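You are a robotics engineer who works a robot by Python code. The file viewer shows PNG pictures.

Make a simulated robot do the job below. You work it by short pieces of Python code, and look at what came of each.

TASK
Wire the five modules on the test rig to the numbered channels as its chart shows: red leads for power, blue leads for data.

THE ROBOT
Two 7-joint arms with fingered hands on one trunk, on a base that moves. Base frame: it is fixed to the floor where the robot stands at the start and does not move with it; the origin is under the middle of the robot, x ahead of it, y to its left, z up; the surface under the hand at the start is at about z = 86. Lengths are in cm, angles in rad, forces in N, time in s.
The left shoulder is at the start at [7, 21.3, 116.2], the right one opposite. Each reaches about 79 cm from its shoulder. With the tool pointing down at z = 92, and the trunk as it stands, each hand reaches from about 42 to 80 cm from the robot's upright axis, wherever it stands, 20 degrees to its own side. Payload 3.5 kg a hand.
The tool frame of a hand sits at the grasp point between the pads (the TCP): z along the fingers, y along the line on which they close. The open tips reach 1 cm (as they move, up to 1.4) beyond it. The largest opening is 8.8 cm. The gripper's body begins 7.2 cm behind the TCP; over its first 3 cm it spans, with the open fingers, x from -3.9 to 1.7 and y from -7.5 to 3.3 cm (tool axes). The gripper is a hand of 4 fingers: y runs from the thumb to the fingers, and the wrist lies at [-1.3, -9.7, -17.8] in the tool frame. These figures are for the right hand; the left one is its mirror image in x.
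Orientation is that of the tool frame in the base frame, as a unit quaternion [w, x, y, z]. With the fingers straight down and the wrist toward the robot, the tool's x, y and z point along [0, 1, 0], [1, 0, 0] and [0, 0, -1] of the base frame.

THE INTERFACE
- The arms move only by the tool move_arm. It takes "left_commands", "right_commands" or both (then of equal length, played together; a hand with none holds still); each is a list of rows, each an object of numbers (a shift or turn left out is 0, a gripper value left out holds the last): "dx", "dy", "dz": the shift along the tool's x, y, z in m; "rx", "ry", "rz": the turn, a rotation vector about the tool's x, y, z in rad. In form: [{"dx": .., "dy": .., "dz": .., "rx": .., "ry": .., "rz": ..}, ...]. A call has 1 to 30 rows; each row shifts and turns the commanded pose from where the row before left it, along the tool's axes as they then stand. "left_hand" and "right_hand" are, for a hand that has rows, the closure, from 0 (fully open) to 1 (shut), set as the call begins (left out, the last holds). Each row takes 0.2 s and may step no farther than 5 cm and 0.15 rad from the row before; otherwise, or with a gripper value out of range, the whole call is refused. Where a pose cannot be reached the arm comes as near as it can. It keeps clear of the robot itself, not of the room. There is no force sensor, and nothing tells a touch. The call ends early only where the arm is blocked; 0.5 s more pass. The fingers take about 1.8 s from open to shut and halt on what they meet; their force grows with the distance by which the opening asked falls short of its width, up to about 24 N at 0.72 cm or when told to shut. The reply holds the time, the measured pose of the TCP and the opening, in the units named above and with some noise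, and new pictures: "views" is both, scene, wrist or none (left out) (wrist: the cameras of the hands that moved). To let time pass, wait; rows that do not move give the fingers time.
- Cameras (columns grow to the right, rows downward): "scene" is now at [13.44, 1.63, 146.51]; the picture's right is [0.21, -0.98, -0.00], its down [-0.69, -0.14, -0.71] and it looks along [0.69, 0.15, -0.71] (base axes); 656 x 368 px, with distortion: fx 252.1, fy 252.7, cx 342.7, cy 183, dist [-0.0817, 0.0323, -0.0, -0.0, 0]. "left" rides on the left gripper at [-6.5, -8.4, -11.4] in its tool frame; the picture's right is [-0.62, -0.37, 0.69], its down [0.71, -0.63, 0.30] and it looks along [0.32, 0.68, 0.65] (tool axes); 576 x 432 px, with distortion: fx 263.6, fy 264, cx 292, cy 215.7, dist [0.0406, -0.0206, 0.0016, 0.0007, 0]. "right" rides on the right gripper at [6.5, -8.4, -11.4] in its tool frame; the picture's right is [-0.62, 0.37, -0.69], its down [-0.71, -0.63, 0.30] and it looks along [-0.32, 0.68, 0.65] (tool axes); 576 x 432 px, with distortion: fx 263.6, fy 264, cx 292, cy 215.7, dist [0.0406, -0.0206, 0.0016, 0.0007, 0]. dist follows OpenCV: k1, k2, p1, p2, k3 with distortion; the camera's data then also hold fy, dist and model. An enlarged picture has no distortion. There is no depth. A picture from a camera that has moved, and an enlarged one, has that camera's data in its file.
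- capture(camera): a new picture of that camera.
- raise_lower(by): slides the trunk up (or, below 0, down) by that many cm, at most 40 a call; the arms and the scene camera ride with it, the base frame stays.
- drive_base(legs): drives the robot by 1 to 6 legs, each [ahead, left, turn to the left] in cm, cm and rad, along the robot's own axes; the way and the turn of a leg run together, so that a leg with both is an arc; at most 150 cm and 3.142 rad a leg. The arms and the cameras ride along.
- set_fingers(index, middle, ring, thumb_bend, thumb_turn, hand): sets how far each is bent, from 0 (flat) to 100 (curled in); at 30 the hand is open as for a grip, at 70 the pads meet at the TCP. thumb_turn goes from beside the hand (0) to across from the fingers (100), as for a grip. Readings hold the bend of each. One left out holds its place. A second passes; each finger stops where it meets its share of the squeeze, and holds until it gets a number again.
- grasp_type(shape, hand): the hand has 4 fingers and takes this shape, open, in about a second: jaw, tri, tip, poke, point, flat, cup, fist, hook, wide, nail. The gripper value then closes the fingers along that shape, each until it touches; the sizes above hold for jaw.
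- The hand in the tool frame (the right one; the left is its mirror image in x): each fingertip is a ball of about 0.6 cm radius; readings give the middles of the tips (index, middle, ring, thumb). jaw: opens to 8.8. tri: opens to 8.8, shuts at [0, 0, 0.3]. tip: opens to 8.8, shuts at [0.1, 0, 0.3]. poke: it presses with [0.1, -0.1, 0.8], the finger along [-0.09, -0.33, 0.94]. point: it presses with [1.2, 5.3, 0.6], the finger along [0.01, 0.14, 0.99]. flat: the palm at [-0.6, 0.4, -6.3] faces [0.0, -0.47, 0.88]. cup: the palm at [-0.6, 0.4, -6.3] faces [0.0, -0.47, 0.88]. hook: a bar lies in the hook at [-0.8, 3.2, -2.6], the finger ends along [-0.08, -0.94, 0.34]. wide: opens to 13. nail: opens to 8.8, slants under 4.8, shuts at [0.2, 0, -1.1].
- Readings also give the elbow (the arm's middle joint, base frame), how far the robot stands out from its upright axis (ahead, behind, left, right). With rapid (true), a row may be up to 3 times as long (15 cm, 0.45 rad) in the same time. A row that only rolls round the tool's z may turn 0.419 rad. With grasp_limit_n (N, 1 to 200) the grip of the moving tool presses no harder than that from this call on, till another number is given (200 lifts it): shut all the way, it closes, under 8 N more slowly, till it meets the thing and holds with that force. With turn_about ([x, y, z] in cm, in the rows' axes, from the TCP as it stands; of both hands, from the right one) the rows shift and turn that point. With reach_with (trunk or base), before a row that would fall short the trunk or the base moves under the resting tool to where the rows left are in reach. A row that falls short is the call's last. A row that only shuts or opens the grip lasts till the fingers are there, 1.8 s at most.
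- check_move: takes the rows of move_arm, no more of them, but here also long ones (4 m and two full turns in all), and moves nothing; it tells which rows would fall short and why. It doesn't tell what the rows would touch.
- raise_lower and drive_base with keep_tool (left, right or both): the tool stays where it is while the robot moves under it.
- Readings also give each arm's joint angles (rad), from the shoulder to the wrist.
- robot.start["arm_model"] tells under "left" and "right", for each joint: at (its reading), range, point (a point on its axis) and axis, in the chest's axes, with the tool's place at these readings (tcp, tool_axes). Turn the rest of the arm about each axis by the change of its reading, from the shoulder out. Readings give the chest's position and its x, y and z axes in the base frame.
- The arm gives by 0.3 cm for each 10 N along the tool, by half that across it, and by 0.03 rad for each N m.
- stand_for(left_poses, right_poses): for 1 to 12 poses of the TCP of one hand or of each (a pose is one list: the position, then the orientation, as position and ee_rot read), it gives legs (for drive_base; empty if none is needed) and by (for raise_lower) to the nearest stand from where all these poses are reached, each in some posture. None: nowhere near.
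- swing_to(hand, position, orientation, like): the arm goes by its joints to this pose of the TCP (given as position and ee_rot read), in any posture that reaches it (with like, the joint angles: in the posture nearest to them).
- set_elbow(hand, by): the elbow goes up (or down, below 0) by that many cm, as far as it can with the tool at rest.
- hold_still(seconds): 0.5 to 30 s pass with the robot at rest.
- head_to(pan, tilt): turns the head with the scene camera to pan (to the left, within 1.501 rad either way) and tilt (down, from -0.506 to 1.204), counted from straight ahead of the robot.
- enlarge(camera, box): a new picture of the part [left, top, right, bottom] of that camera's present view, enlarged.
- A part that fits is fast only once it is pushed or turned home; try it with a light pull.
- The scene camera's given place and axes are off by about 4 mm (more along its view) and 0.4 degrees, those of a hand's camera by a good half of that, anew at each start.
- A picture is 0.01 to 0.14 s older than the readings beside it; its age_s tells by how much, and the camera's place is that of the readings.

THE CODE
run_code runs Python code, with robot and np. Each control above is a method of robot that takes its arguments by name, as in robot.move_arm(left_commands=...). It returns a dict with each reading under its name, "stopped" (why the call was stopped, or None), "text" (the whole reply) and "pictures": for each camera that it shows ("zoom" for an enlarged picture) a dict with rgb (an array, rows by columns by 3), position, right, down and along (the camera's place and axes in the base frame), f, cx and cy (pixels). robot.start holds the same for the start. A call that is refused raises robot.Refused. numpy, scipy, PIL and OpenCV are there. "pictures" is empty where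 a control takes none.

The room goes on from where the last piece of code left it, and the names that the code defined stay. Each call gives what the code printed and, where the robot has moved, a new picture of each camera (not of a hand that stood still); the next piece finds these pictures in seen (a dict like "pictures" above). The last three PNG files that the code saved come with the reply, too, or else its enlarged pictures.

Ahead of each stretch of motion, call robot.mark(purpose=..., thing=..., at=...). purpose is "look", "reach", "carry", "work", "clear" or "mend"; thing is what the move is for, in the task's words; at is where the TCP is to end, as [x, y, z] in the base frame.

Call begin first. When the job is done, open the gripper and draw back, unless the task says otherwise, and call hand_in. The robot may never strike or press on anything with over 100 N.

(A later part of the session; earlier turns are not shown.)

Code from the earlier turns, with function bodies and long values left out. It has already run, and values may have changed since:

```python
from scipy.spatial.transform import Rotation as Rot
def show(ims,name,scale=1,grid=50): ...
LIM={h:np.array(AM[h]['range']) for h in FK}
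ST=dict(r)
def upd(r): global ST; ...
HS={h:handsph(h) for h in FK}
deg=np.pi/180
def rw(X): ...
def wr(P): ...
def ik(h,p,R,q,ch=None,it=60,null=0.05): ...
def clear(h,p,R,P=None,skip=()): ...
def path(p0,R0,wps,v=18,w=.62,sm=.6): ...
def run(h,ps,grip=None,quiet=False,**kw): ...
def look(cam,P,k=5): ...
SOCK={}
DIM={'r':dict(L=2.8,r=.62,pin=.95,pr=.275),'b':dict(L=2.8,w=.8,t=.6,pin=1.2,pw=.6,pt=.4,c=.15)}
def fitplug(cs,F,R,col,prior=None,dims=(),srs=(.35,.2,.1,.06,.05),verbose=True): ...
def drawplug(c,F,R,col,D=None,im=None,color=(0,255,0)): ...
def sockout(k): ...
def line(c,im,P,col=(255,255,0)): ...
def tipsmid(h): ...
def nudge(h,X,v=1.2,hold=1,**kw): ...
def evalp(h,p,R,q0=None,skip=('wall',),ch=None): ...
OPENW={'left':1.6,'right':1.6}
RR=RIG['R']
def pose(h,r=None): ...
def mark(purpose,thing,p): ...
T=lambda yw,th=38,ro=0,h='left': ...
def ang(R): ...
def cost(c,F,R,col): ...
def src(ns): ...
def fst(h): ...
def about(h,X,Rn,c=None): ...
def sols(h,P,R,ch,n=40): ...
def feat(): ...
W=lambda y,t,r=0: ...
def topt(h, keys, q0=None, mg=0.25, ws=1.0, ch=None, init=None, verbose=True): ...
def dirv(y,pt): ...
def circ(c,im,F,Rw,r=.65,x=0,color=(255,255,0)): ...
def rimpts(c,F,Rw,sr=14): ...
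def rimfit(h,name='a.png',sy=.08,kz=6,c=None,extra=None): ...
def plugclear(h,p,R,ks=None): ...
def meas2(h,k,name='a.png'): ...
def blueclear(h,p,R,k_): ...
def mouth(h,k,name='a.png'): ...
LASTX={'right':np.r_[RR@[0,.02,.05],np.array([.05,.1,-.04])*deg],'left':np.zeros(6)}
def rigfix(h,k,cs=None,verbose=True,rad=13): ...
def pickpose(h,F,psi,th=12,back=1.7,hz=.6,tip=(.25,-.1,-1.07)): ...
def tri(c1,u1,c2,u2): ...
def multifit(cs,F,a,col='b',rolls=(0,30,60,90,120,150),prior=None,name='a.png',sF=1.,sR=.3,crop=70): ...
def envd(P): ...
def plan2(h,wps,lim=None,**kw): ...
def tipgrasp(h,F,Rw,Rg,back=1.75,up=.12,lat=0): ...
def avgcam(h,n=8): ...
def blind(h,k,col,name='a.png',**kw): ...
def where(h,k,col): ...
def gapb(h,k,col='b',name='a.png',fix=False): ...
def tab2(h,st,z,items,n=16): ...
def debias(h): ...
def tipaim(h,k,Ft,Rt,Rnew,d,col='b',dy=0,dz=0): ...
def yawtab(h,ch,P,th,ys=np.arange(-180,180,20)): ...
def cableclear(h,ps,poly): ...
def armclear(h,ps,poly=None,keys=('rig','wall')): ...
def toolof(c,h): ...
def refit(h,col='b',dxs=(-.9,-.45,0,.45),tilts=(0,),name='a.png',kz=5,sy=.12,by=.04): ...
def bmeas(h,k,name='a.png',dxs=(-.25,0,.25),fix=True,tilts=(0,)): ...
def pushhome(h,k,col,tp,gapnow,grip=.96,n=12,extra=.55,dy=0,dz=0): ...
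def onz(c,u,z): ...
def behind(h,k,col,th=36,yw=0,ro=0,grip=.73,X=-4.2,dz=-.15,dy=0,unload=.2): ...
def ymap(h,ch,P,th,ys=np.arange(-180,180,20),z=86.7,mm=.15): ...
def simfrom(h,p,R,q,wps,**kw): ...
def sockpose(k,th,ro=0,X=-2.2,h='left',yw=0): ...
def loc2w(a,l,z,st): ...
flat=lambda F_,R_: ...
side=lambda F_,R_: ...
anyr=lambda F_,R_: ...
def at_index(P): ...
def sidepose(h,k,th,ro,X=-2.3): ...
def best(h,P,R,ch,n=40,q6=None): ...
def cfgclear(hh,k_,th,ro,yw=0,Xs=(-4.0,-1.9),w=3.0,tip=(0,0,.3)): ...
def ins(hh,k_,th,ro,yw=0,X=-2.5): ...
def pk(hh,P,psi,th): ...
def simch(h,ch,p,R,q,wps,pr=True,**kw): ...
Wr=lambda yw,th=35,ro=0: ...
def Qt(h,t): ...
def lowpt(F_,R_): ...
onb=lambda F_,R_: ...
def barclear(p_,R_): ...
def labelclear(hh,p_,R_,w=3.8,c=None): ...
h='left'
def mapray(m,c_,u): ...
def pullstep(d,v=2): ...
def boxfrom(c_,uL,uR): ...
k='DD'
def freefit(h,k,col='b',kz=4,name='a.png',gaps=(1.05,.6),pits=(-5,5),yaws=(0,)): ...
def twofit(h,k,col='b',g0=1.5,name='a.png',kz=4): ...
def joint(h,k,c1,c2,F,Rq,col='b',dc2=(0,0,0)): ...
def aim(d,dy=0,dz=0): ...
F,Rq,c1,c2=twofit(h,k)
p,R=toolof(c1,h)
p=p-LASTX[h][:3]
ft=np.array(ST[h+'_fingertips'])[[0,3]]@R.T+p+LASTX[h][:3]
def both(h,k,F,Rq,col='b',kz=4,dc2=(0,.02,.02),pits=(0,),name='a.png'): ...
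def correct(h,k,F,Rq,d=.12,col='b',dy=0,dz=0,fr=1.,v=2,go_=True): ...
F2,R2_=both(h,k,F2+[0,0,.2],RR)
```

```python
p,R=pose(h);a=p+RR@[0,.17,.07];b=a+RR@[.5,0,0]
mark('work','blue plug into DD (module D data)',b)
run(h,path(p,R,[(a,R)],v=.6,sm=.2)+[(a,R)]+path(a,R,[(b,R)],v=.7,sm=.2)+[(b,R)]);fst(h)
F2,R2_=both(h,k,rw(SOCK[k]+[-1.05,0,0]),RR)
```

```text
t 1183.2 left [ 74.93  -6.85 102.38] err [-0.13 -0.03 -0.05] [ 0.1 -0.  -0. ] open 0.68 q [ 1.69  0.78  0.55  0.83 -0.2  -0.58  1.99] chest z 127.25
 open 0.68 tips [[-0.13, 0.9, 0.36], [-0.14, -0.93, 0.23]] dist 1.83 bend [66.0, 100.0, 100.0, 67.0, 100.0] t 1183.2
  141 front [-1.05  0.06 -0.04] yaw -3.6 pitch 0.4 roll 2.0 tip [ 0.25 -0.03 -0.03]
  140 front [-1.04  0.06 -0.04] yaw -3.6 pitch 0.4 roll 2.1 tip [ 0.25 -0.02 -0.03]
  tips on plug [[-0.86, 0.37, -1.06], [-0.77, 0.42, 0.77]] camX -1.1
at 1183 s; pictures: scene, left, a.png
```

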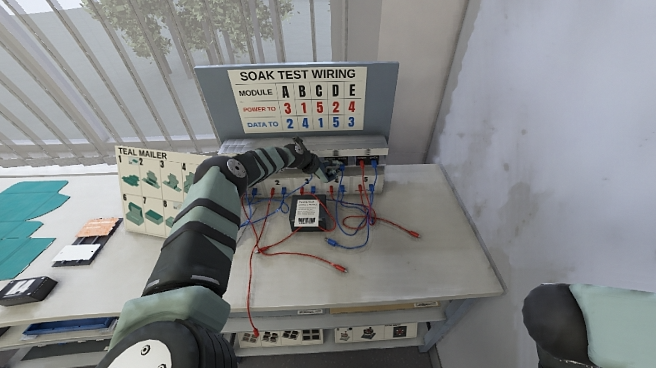

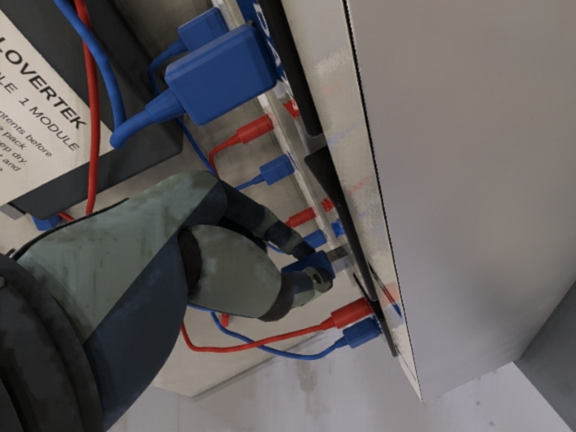

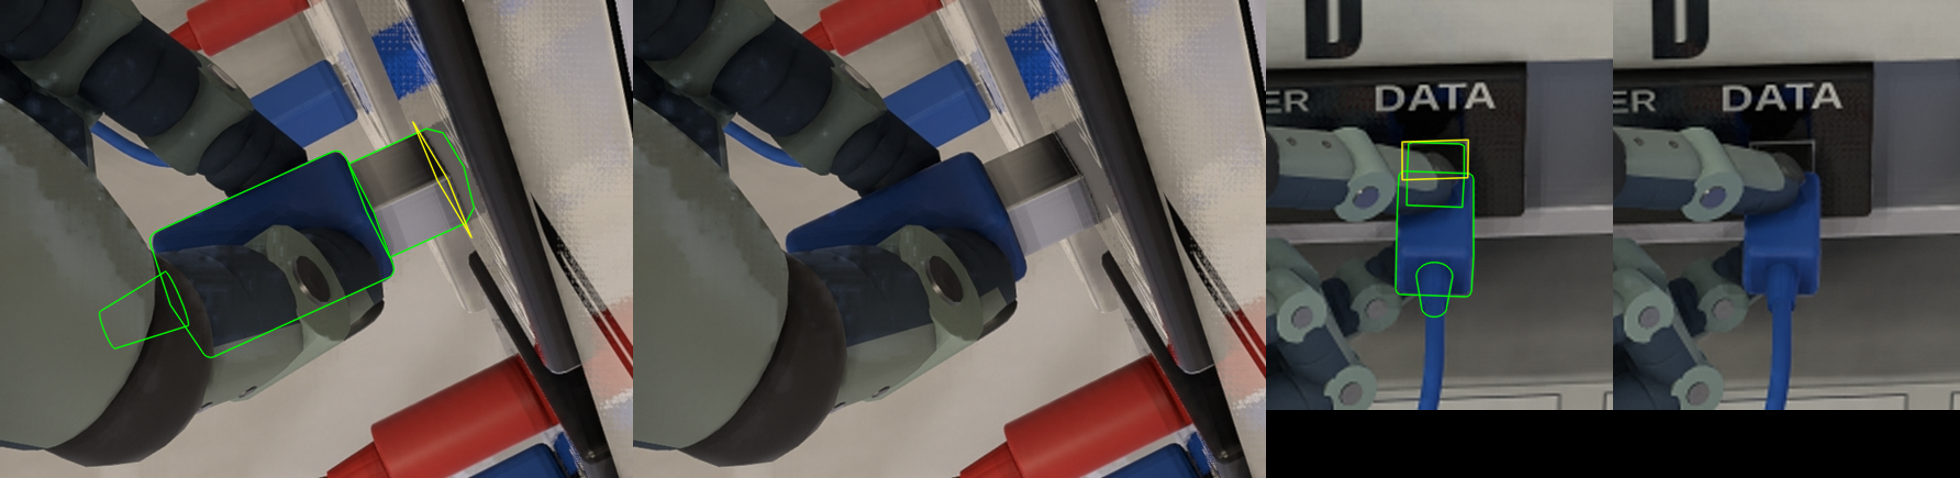

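```python
p,R=pose(h);a=p+RR@[.08,-.13,.03];b=a+RR@[.4,0,0]
run(h,path(p,R,[(a,R)],v=.5,sm=.2)+[(a,R)]+path(a,R,[(b,R)],v=.7,sm=.2)+[(b,R)]);fst(h)
F2,R2_=both(h,k,rw(SOCK[k]+[-.75,0,0]),RR)
```

```text
t 1185.1 left [ 75.27  -6.75 102.46] err [-0.15  0.18  0.05] [-0.   0.1 -0.1] open 0.68 q [ 1.66  0.76  0.57  0.78 -0.2  -0.61  2.  ] chest z 127.17
 open 0.68 tips [[-0.1, 0.83, 0.4], [0.13, -0.84, 0.26]] dist 1.69 bend [66.0, 100.0, 100.0, 67.0, 100.0] t 1185.1
  130 front [-0.92 -0.   -0.16] yaw -2.5 pitch 0.6 roll 1.5 tip [ 0.38 -0.06 -0.14]
  129 front [-0.92 -0.   -0.16] yaw -2.5 pitch 0.6 roll 1.5 tip [ 0.38 -0.06 -0.14]
  tips on plug [[-0.64, 0.35, -0.96], [-0.78, 0.29, 0.73]] camX -0.8
at 1185 s; pictures: scene, left, a.png
```

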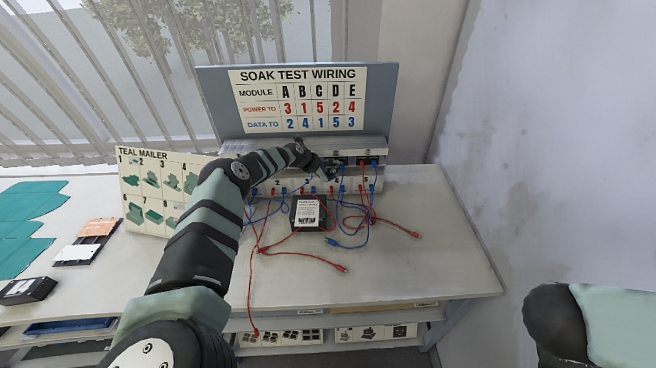

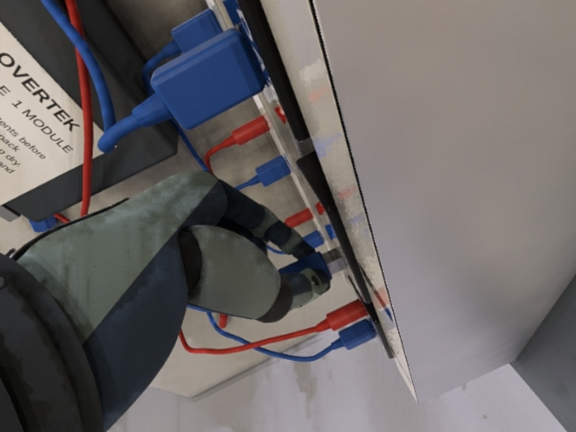

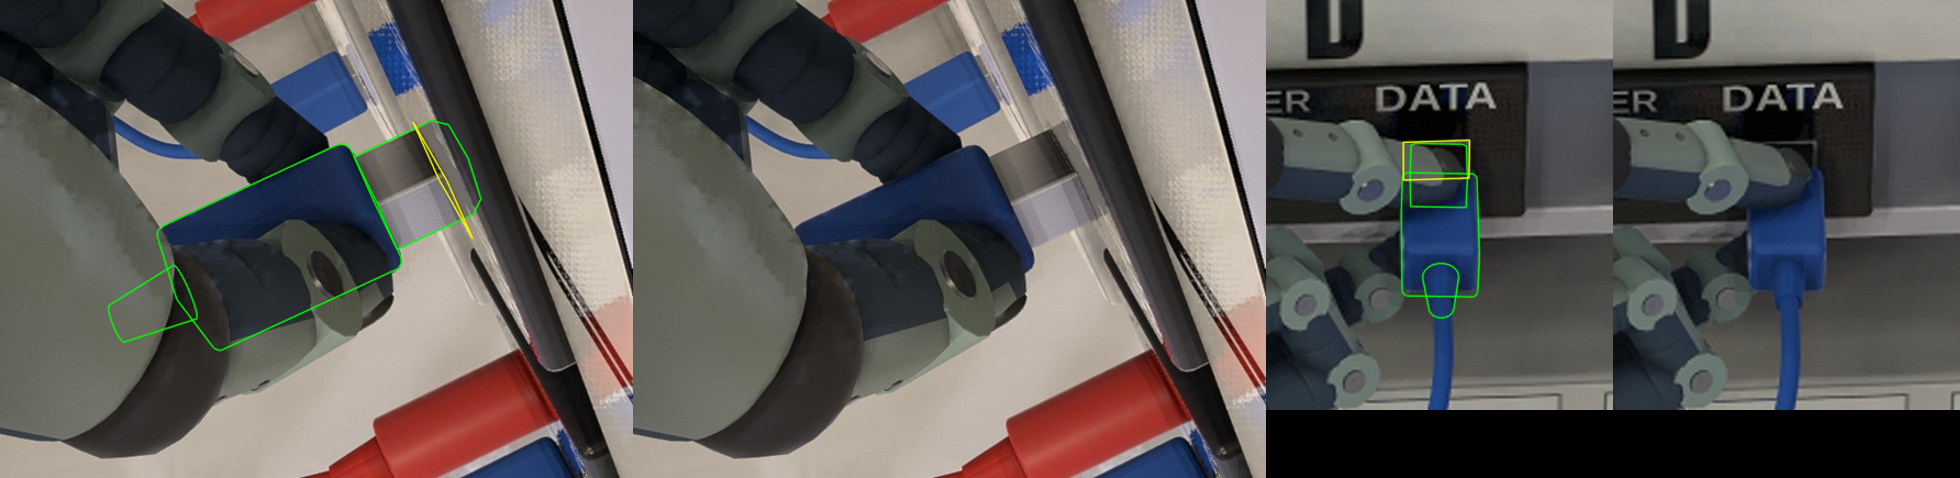

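```python
def scenefit(k,g,col='b',dc2=(0,.02,.02),name='a.png',sg=.02):
    c=dict(look('scene',[rw(SOCK[k]+[-1.8,0,0])],24));c['position']=c['position']+RR@np.array(dc2,float);o=[]
    def prior(F,R):
        a=RR.T@R[:,0];e=wr(F)-SOCK[k];m=e-a*e[0]/a[0];return np.r_[m[1:]/.02,(e[0]+g)/sg]
    for yw in (-3,0,3):
      for pit in (-3,3):
        R0=RR@Rot.from_euler('z',yw*deg).as_matrix()@Rot.from_euler('y',-pit*deg).as_matrix()
        F,Rq,_=fitplug([c],rw(SOCK[k])-R0[:,0]*g,R0,col,prior=prior,srs=(.25,.15,.1,.06,.04),verbose=False);o.append((cost(c,F,Rq,col),F,Rq))
    o.sort(key=lambda t:-t[0])
    for s,F,Rq in o[:3]: print(' ',round(s),(wr(F)-SOCK[k]).round(2),ang(Rq))
    s,F,Rq=o[0];im=drawplug(c,F,Rq,col);line(c,im,sockout(k));show([im[:,150:-150],c['rgb'][:,150:-150]],name,scale=2.2,grid=0);return F,Rq
F3,R3=scenefit(k,.92)
p,R=pose(h);print(wr(np.array(ST[h+'_fingertips'])[[0,3]]@R.T+p)-SOCK[k])
```

```text
56 [-0.92  0.02 -0.01] yaw -1.9 pitch 1.1 roll 2.8
  56 [-0.92  0.02 -0.01] yaw -1.9 pitch 1.2 roll 2.7
  55 [-0.92  0.02 -0.01] yaw -1.9 pitch 1.0 roll 2.8
[[-1.569  0.423 -0.997]
 [-1.721  0.324  0.685]]
at 1185 s; pictures: a.png
```

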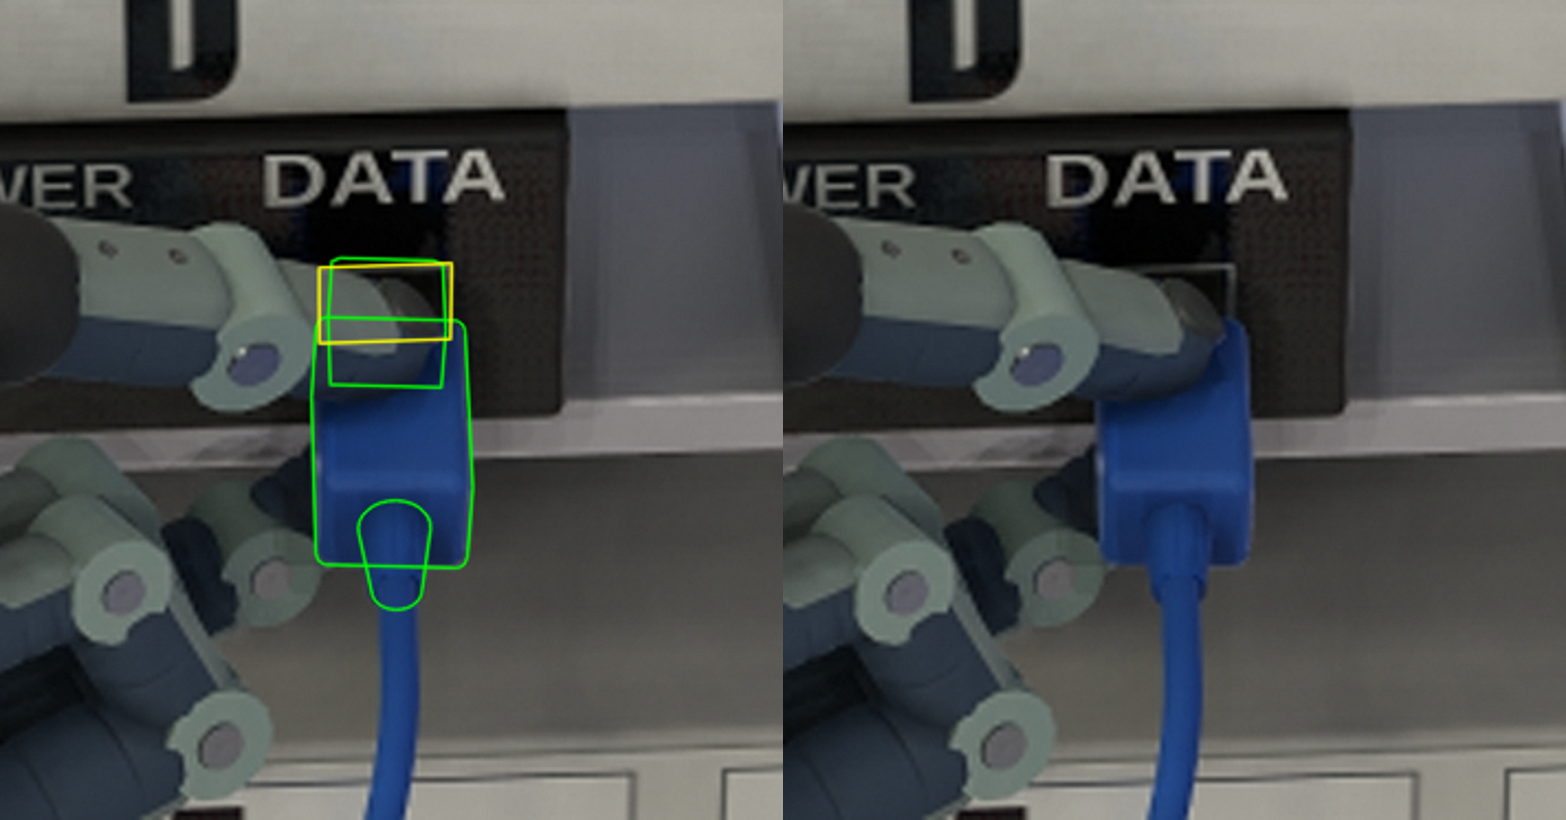

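```python
p,R=pose(h);Rn=Rot.from_rotvec(RR[:,0]*-2.5*deg).as_matrix()@R
c_=rw(SOCK[k]+[-1.6,0,0]);a=c_+Rn@R.T@(p-c_)+RR@[-.03,-.06,.03];b=a+RR@[.42,0,0]
print(clear(h,b,Rn,None,('wall',)),plugclear(h,b,Rn))
S_=HS[h][36];print({k_:round(float(v[0]-S_[3]),1) for k_,v in envd(np.array([b+Rn@S_[:3]])).items()})
if clear(h,b,Rn,None,('wall',))['rig'][0]>.4:
    run(h,path(p,R,[(a,Rn)],v=.5,w=.08,sm=.2)+[(a,Rn)]+path(a,Rn,[(b,Rn)],v=.7,sm=.2)+[(b,Rn)],grasp_limit_n=9);fst(h)
    F2,R2_=both(h,k,rw(SOCK[k]+[-.7,0,0]),RR)
```

```text
{'rig': (0.9, 43), 'board': (13.9, 0), 'table': (12.8, 41), 'box': (6.8, 42)} {'CD': (1.2, 31)}
{'rig': 1.2, 'board': 18.5, 'table': 23.4, 'wall': 58.3, 'box': 17.0}
t 1187.5 left [ 75.69  -6.92 102.49] err [ 0.03 -0.14  0.03] [-0.1 -0.2 -0. ] open 0.64 q [ 1.6   0.76  0.63  0.72 -0.24 -0.63  2.01] chest z 127.06
 open 0.64 tips [[-0.08, 0.86, 0.26], [0.13, -0.84, 0.26]] dist 1.71 bend [67.0, 100.0, 100.0, 68.0, 100.0] t 1187.5
  122 front [-0.69 -0.   -0.04] yaw -1.3 pitch -1.0 roll 2.9 tip [ 0.61 -0.03 -0.06]
  121 front [-0.69 -0.   -0.04] yaw -1.3 pitch -1.0 roll 2.8 tip [ 0.61 -0.03 -0.06]
  tips on plug [[-0.67, 0.29, -1.06], [-0.77, 0.22, 0.65]] camX -0.5
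at 1187 s; pictures: scene, left, a.png
```

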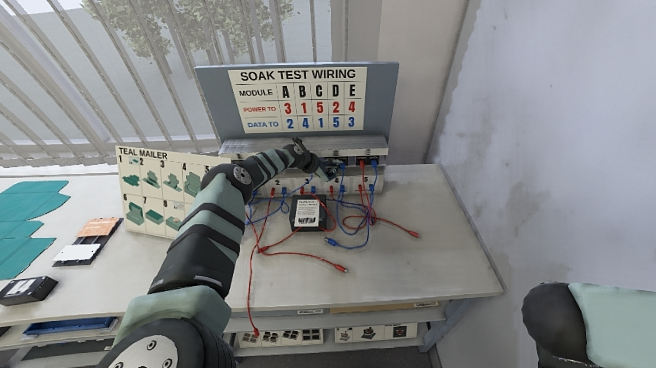

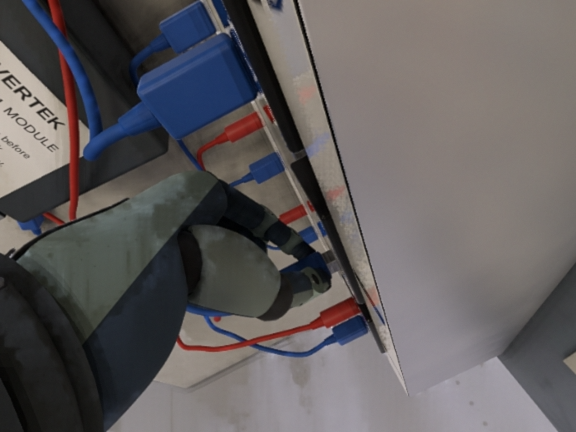

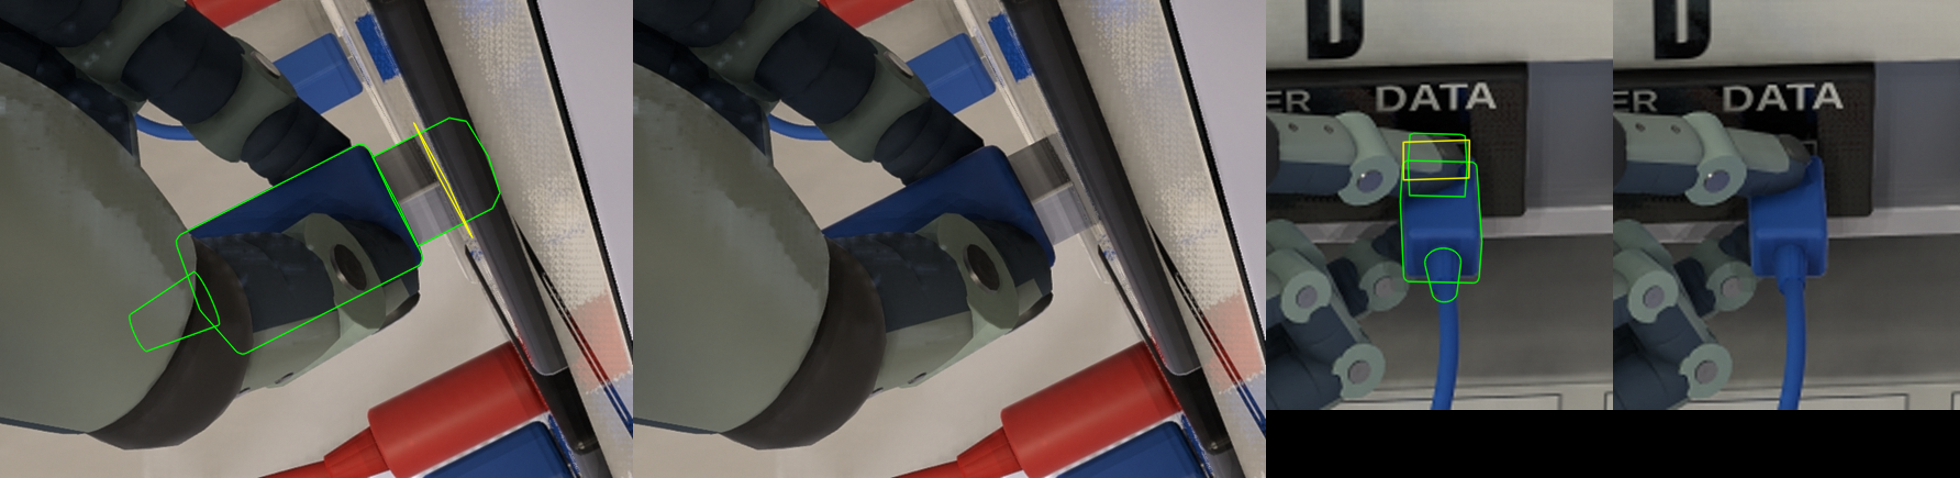

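```python
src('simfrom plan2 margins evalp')
p,R=pose(h);m=wr(tipsmid(h))-SOCK[k]+LASTX[h][:3]@RR;print(m)
OPENW[h]=2.6
for th in (33,38,45,52):
    Rn=T(0,th,-90,h);q=about(h,np.array([-4.1,0,-.05])-m,Rn);q2=q+RR@[1.4,0,0]
    print(th,clear(h,q2,Rn,None,('wall',)),plugclear(h,q2,Rn));simfrom(h,[(q,Rn),(q2,Rn)]) if False else None
    qq,e,P=ik(h,q2,Rn,np.array(ST[h+'_joint angles']),it=60);print('   ',np.round(qq,2),e)
```

```text
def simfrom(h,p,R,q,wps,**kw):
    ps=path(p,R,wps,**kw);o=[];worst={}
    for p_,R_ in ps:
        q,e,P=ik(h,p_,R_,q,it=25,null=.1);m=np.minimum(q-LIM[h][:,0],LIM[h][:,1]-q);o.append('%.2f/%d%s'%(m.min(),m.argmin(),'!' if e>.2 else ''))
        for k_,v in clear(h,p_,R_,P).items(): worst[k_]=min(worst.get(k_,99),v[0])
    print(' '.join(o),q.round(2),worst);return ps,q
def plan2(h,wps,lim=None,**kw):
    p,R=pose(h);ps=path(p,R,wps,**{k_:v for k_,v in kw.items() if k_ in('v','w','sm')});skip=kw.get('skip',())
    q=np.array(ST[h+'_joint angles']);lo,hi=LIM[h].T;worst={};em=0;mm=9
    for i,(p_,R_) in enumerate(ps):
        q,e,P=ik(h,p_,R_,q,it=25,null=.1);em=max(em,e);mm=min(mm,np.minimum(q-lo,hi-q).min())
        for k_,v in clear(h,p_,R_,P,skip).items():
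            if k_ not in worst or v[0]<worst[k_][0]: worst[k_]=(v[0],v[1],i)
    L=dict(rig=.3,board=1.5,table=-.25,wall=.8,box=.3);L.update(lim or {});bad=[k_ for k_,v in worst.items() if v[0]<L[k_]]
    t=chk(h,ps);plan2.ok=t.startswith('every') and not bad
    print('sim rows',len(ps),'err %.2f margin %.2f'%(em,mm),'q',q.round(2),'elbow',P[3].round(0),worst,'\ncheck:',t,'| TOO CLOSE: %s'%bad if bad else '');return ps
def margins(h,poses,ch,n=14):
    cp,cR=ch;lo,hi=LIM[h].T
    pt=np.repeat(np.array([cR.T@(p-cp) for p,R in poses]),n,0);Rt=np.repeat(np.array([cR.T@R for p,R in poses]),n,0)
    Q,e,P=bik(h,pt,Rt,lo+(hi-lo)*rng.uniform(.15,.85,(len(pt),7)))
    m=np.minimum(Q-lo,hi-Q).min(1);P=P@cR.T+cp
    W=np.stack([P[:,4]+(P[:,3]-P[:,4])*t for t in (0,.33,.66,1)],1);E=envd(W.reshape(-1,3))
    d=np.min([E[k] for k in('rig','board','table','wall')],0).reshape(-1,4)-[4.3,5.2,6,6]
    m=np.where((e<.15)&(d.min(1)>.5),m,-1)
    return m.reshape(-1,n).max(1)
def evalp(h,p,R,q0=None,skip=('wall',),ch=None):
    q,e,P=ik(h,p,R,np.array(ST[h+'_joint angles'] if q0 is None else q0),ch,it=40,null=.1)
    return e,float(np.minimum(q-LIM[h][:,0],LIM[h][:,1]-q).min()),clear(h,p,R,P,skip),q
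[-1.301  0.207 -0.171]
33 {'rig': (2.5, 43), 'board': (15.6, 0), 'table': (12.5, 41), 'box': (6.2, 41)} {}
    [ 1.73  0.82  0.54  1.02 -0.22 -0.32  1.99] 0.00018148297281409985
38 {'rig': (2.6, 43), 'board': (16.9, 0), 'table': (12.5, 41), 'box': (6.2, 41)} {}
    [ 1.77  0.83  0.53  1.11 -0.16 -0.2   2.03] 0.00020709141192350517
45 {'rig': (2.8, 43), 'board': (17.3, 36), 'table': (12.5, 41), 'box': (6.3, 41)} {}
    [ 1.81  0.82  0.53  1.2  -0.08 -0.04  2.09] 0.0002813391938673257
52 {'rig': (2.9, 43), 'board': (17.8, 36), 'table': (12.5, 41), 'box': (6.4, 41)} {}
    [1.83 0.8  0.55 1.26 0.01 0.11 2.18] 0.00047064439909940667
at 1187 s; pictures: none, as the robot has not moved
```

```python
nudge(h,[.16,0,0],v=.6,hold=1,quiet=True)
F,Rp,tp=behind(h,k,'b',th=45,ro=-90,grip=.74,X=-4.05,dz=-.08,unload=.1)
F3,R3=scenefit(k,-(wr(F)-SOCK[k])[0],name='b.png')
```

```text
{'rig': (4.3, 43), 'board': (17.2, 36), 'table': (12.4, 41), 'box': (6.0, 41)} {}
t 1190.6 left [ 73.04  -7.49 102.67] err [ 0.28 -0.02  0.1 ] [-0.1 -0.3  0.2] open 2.28 q [ 1.87  0.84  0.48  1.31 -0.09  0.04  2.09] chest z 127.23
 open 2.28 tips [[-0.04, 1.68, 0.34], [0.01, -1.82, 0.34]] dist 3.50 bend [59.0, 93.0, 95.0, 60.0, 100.0] t 1190.6
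 GAP 0.50 [-0.09  0.01] yaw -0.2 pitch 0.4 roll -1.5 edges 152 tips [[-3.8, -0.06, -1.59], [-3.84, -0.11, 1.91]] mid [-3.82 -0.09  0.16] open 2.28 hand yaw -25 th 71 roll -90 camX -7.9
  54 [-0.49  0.    0.01] yaw 0.0 pitch 1.4 roll 1.4
  53 [-0.49  0.    0.01] yaw 0.0 pitch 1.4 roll 1.6
  52 [-0.49 -0.    0.01] yaw -0.0 pitch 1.4 roll 1.4
at 1191 s; pictures: scene, left, a.png, b.png
```

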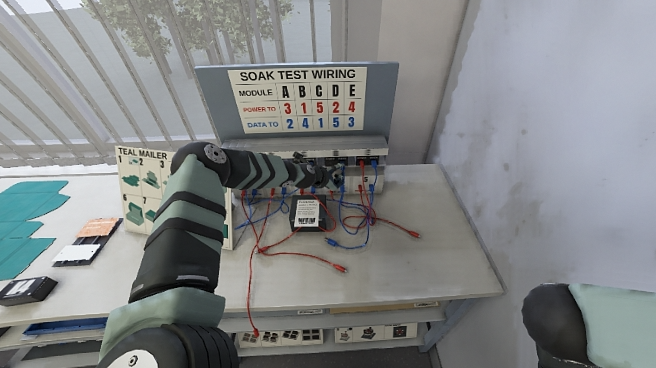

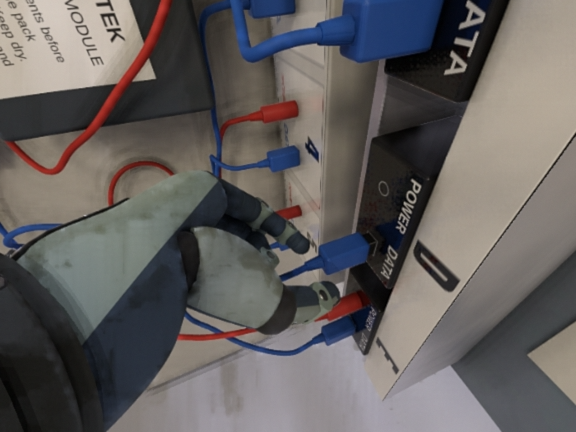

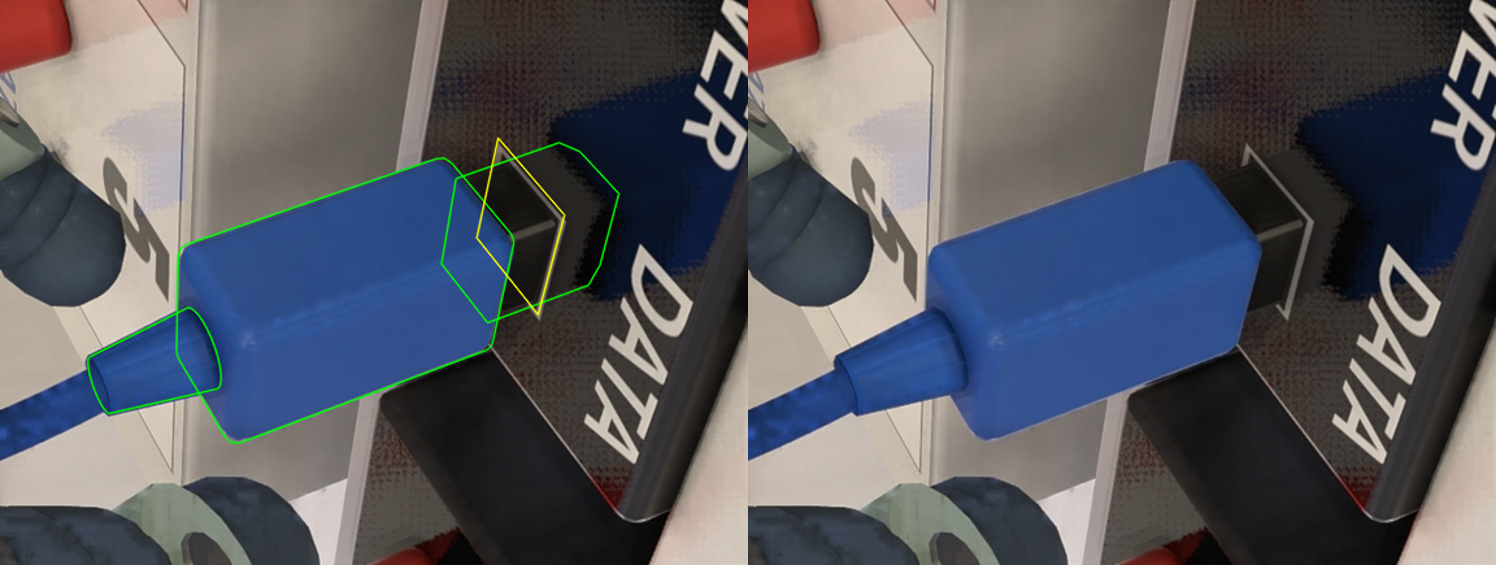

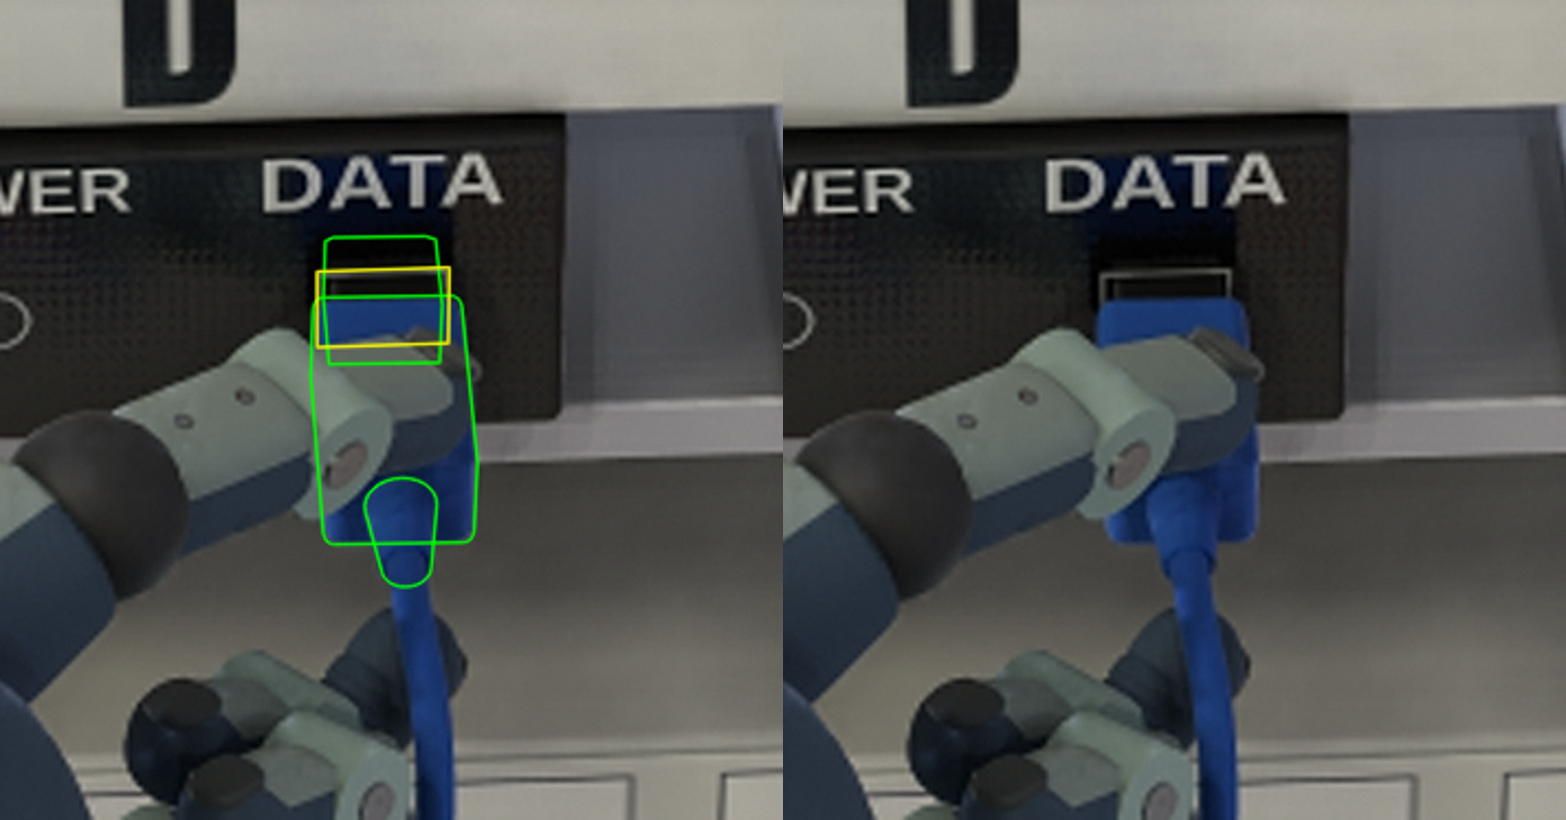

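```python
p,R=pose(h);a=p+RR@[-.17,.03,-.14];b=a+RR@[1.38,0,0]
mark('work','blue plug in DD: push it home from behind',b)
run(h,path(p,R,[(a,R)],v=1,sm=.2)+[(a,R)]*4+path(a,R,[(b,R)],v=1.3,sm=.2)+[(b,R)],grip=.96,grasp_limit_n=12);fst(h)
F,Rp,tp=gapb(h,k,'b',fix=True)
```

```text
t 1195.1 left [ 73.33  -7.48 102.31] err [-0.91 -0.14 -0.22] [-0.4  0.5 -0.3] open 0.23 q [ 1.83  0.82  0.5   1.25 -0.1  -0.01  2.1 ] chest z 127.19
 open 0.23 tips [[-0.14, 0.7, 0.43], [0.15, -0.81, 0.29]] dist 1.54 bend [67.0, 95.0, 97.0, 69.0, 100.0] t 1195.1
 GAP 0.45 [-0.07  0.01] yaw 2.0 pitch 3.2 roll -1.3 edges 135 tips [[-3.31, -0.2, -0.97], [-3.6, -0.32, 0.54]] mid [-3.46 -0.26 -0.21] open 0.23 hand yaw 50 th -6 roll -90 camX -7.2
at 1195 s; pictures: scene, left, a.png
```

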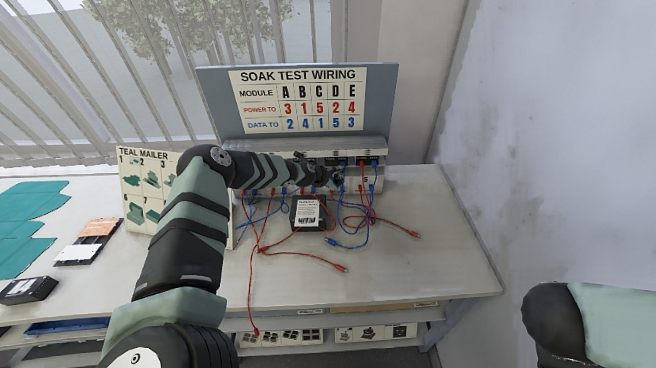

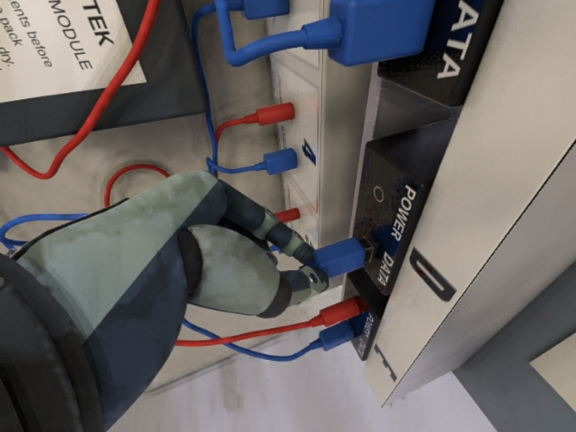

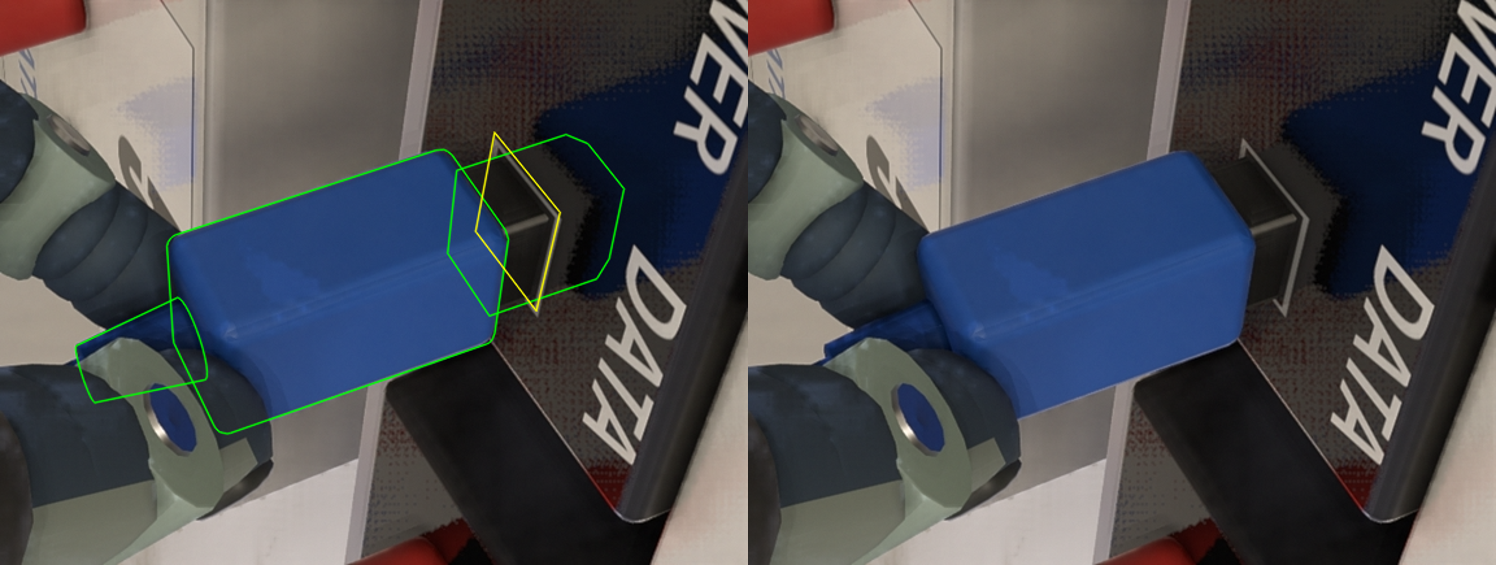

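```python
nudge(h,[0,.2,.24],v=.5,hold=2);fst(h)
F,Rp,tp=gapb(h,k,'b',fix=True)
```

```text
t 1196.6 left [ 73.81  -7.37 102.53] err [ 0.5  -0.09 -0.02] [ 0.2 -0.2  0.3] open 0.15 q [ 1.84  0.83  0.49  1.25 -0.1  -0.01  2.09] chest z 127.19
 open 0.15 tips [[-0.03, 1.06, 0.45], [0.39, -0.84, 0.27]] dist 1.95 bend [64.0, 94.0, 96.0, 68.0, 100.0] t 1196.6
 GAP 0.40 [-0.08  0.09] yaw 2.7 pitch -1.1 roll -1.8 edges 141 tips [[-2.97, -0.04, -1.08], [-3.39, -0.23, 0.82]] mid [-3.18 -0.14 -0.13] open 0.15 hand yaw 6 th 39 roll -90 camX -7.0
at 1197 s; pictures: scene, left, a.png
```

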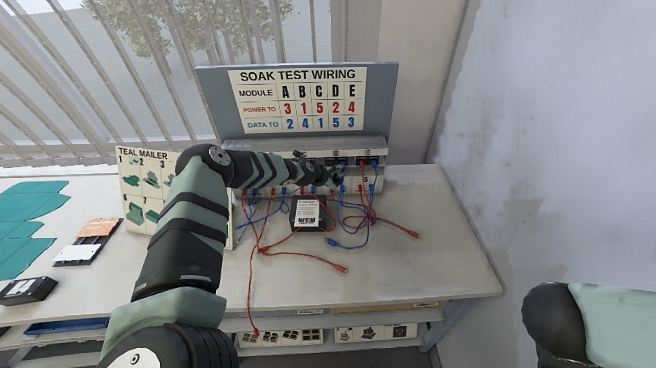

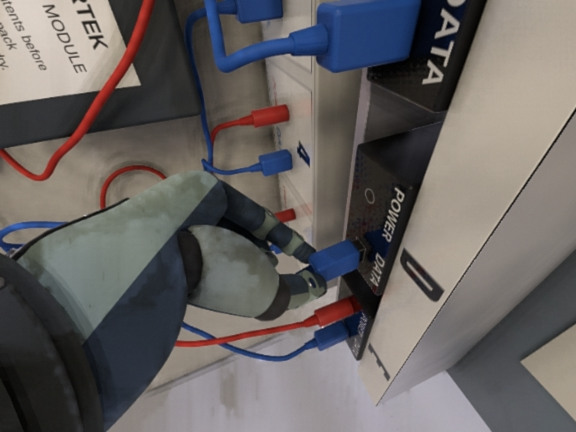

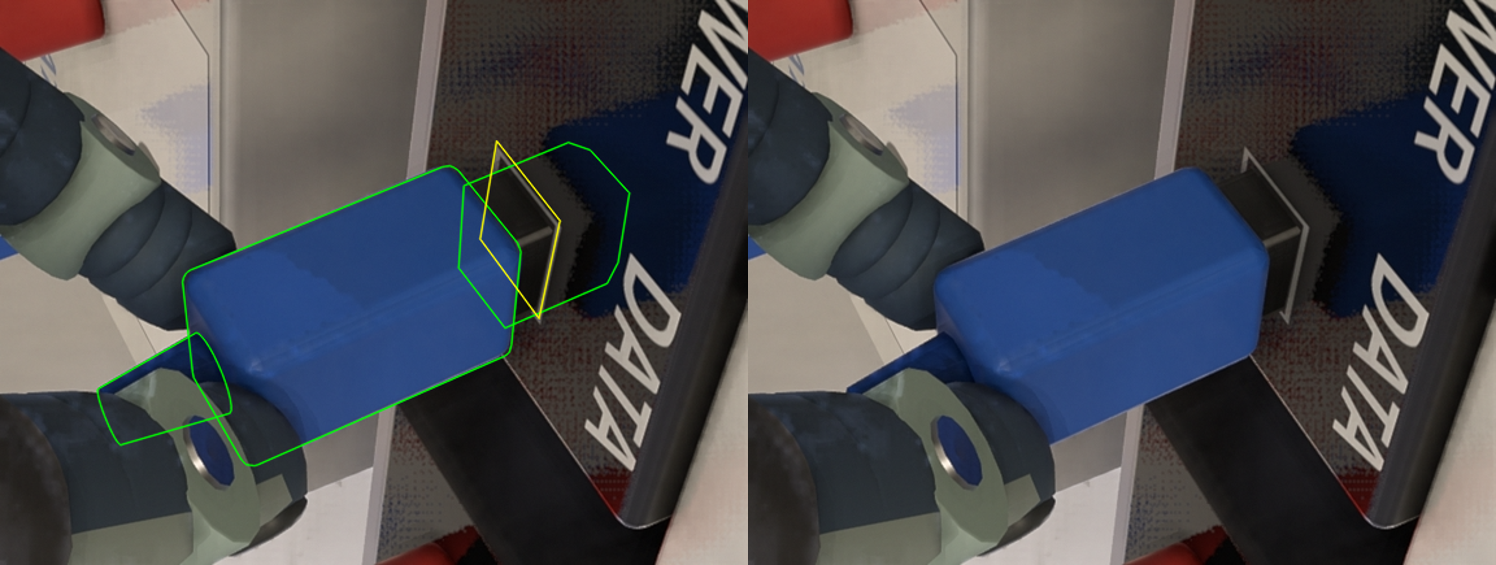

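```python
p,R=pose(h);m=wr(tipsmid(h))-SOCK[k]+LASTX[h][:3]@RR
for ro in (-55,-40,-25,-10,0):
  for th,yw in ((30,0),(38,0),(45,0),(38,-8)):
    Rn=T(yw,th,ro,h);q=about(h,np.array([-3.2,0,0])-m,Rn)
    e,mg,cl,qq=evalp(h,q,Rn);print(ro,th,yw,'err %.2f margin %.2f'%(e,mg),{a:b[0] for a,b in cl.items()},plugclear(h,q,Rn),qq.round(2))
print(LIM[h])
```

```text
-55 30 0 err 0.00 margin 0.90 {'rig': 2.9, 'board': 23.8, 'table': 14.5, 'box': 7.8} {} [ 1.93  0.5   0.3   0.98  0.31 -0.44  1.88]
-55 38 0 err 0.00 margin 0.90 {'rig': 3.1, 'board': 25.1, 'table': 14.3, 'box': 7.6} {} [ 1.95  0.5   0.33  1.09  0.39 -0.24  1.97]
-55 45 0 err 0.00 margin 0.89 {'rig': 3.2, 'board': 25.6, 'table': 14.1, 'box': 7.5} {} [ 1.95  0.49  0.37  1.15  0.47 -0.1   2.06]
-55 38 -8 err 0.00 margin 0.93 {'rig': 2.9, 'board': 23.5, 'table': 14.3, 'box': 7.7} {} [ 1.95  0.53  0.3   1.07  0.29 -0.3   1.85]
-40 30 0 err 0.00 margin 0.71 {'rig': 2.9, 'board': 27.1, 'table': 15.2, 'box': 8.4} {} [ 1.87  0.31  0.2   0.82  0.51 -0.57  1.84]
-40 38 0 err 0.00 margin 0.71 {'rig': 3.1, 'board': 27.8, 'table': 14.8, 'box': 8.2} {} [ 1.9   0.31  0.25  0.94  0.59 -0.37  1.93]
-40 45 0 err 0.01 margin 0.70 {'rig': 3.2, 'board': 28.6, 'table': 14.5, 'box': 8.1} {} [ 1.89  0.3   0.3   1.    0.67 -0.21  2.01]
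-40 38 -8 err 0.00 margin 0.75 {'rig': 2.9, 'board': 26.7, 'table': 14.8, 'box': 8.1} {} [ 1.93  0.35  0.22  1.    0.48 -0.34  1.82]
-25 30 0 err 0.00 margin 0.45 {'rig': 2.9, 'board': 29.1, 'table': 15.8, 'box': 9.0} {} [ 1.69  0.11 -0.03  0.49  0.64 -0.84  1.79]
-25 38 0 err 0.00 margin 0.51 {'rig': 3.1, 'board': 29.3, 'table': 15.4, 'box': 8.7} {} [ 1.75  0.11  0.09  0.65  0.76 -0.58  1.83]
-25 45 0 err 0.00 margin 0.51 {'rig': 3.2, 'board': 29.6, 'table': 15.1, 'box': 8.5} {} [ 1.76  0.11  0.17  0.73  0.84 -0.4   1.9 ]
-25 38 -8 err 0.00 margin 0.57 {'rig': 2.9, 'board': 28.8, 'table': 15.4, 'box': 8.6} {} [ 1.84  0.17  0.12  0.83  0.66 -0.44  1.76]
-10 30 0 err 0.35 margin 0.08 {'rig': 2.9, 'board': 30.4, 'table': 16.5, 'box': 9.7} {} [ 1.48  0.08 -0.66  0.12 -0.   -1.27  2.41]
-10 38 0 err 0.01 margin 0.30 {'rig': 3.1, 'board': 30.4, 'table': 16.1, 'box': 9.3} {} [ 1.52 -0.04 -0.48  0.33  0.56 -1.02  2.04]
-10 45 0 err 0.00 margin 0.30 {'rig': 3.2, 'board': 30.5, 'table': 15.7, 'box': 9.0} {} [ 1.49 -0.06 -0.36  0.33  0.79 -0.86  1.94]
-10 38 -8 err 0.00 margin 0.40 {'rig': 2.9, 'board': 30.0, 'table': 16.1, 'box': 9.2} {} [ 1.64 -0.   -0.11  0.52  0.81 -0.66  1.67]
0 30 0 err 2.29 margin 0.01 {'rig': 2.9, 'board': 30.7, 'table': 16.9, 'box': 10.1} {} [ 1.43  0.06 -0.82  0.04 -0.   -1.4   2.41]
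0 38 0 err 0.48 margin 0.09 {'rig': 3.1, 'board': 30.7, 'table': 16.5, 'box': 9.7} {} [ 1.42  0.01 -0.9   0.13 -0.   -1.28  2.55]
0 45 0 err 0.00 margin 0.28 {'rig': 3.2, 'board': 30.7, 'table': 16.1, 'box': 9.4} {} [ 1.42 -0.1  -0.82  0.31  0.39 -1.11  2.32]
0 38 -8 err 0.00 margin 0.29 {'rig': 2.9, 'board': 30.6, 'table': 16.5, 'box': 9.6} {} [ 1.48 -0.07 -0.52  0.33  0.68 -0.95  1.82]
[[-1.152  2.967]
 [-0.401  2.566]
 [-2.566  2.566]
 [ 0.035  2.513]
 [-1.466  1.466]
 [-2.007  2.007]
 [-3.002  3.002]]
at 1197 s; pictures: none, as the robot has not moved
```

```python
F,Rp,tp=behind(h,k,'b',th=36,ro=-30,grip=.74,X=-4.2,dz=0,dy=-.05,unload=.6)
```

```text
{'rig': (4.2, 43), 'board': (28.9, 33), 'table': (15.3, 46), 'box': (8.6, 46)} {}
t 1200.5 left [ 73.    -7.41 103.04] err [0.27 0.26 0.09] [ 0.2 -0.5 -0. ] open 2.23 q [ 1.89  0.19  0.15  0.91  0.67 -0.46  1.91] chest z 127.25
 open 2.23 tips [[0.05, 1.77, 0.37], [-0.01, -1.81, 0.25]] dist 3.58 bend [59.0, 93.0, 95.0, 60.0, 100.0] t 1200.5
 GAP 0.39 [-0.05 -0.  ] yaw 1.9 pitch -0.3 roll -1.6 edges 158 tips [[-3.94, 1.55, -0.71], [-3.97, -1.48, 1.21]] mid [-3.95  0.04  0.25] open 2.23 hand yaw -0 th 37 roll -30 camX -5.8
at 1200 s; pictures: scene, left, a.png
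```

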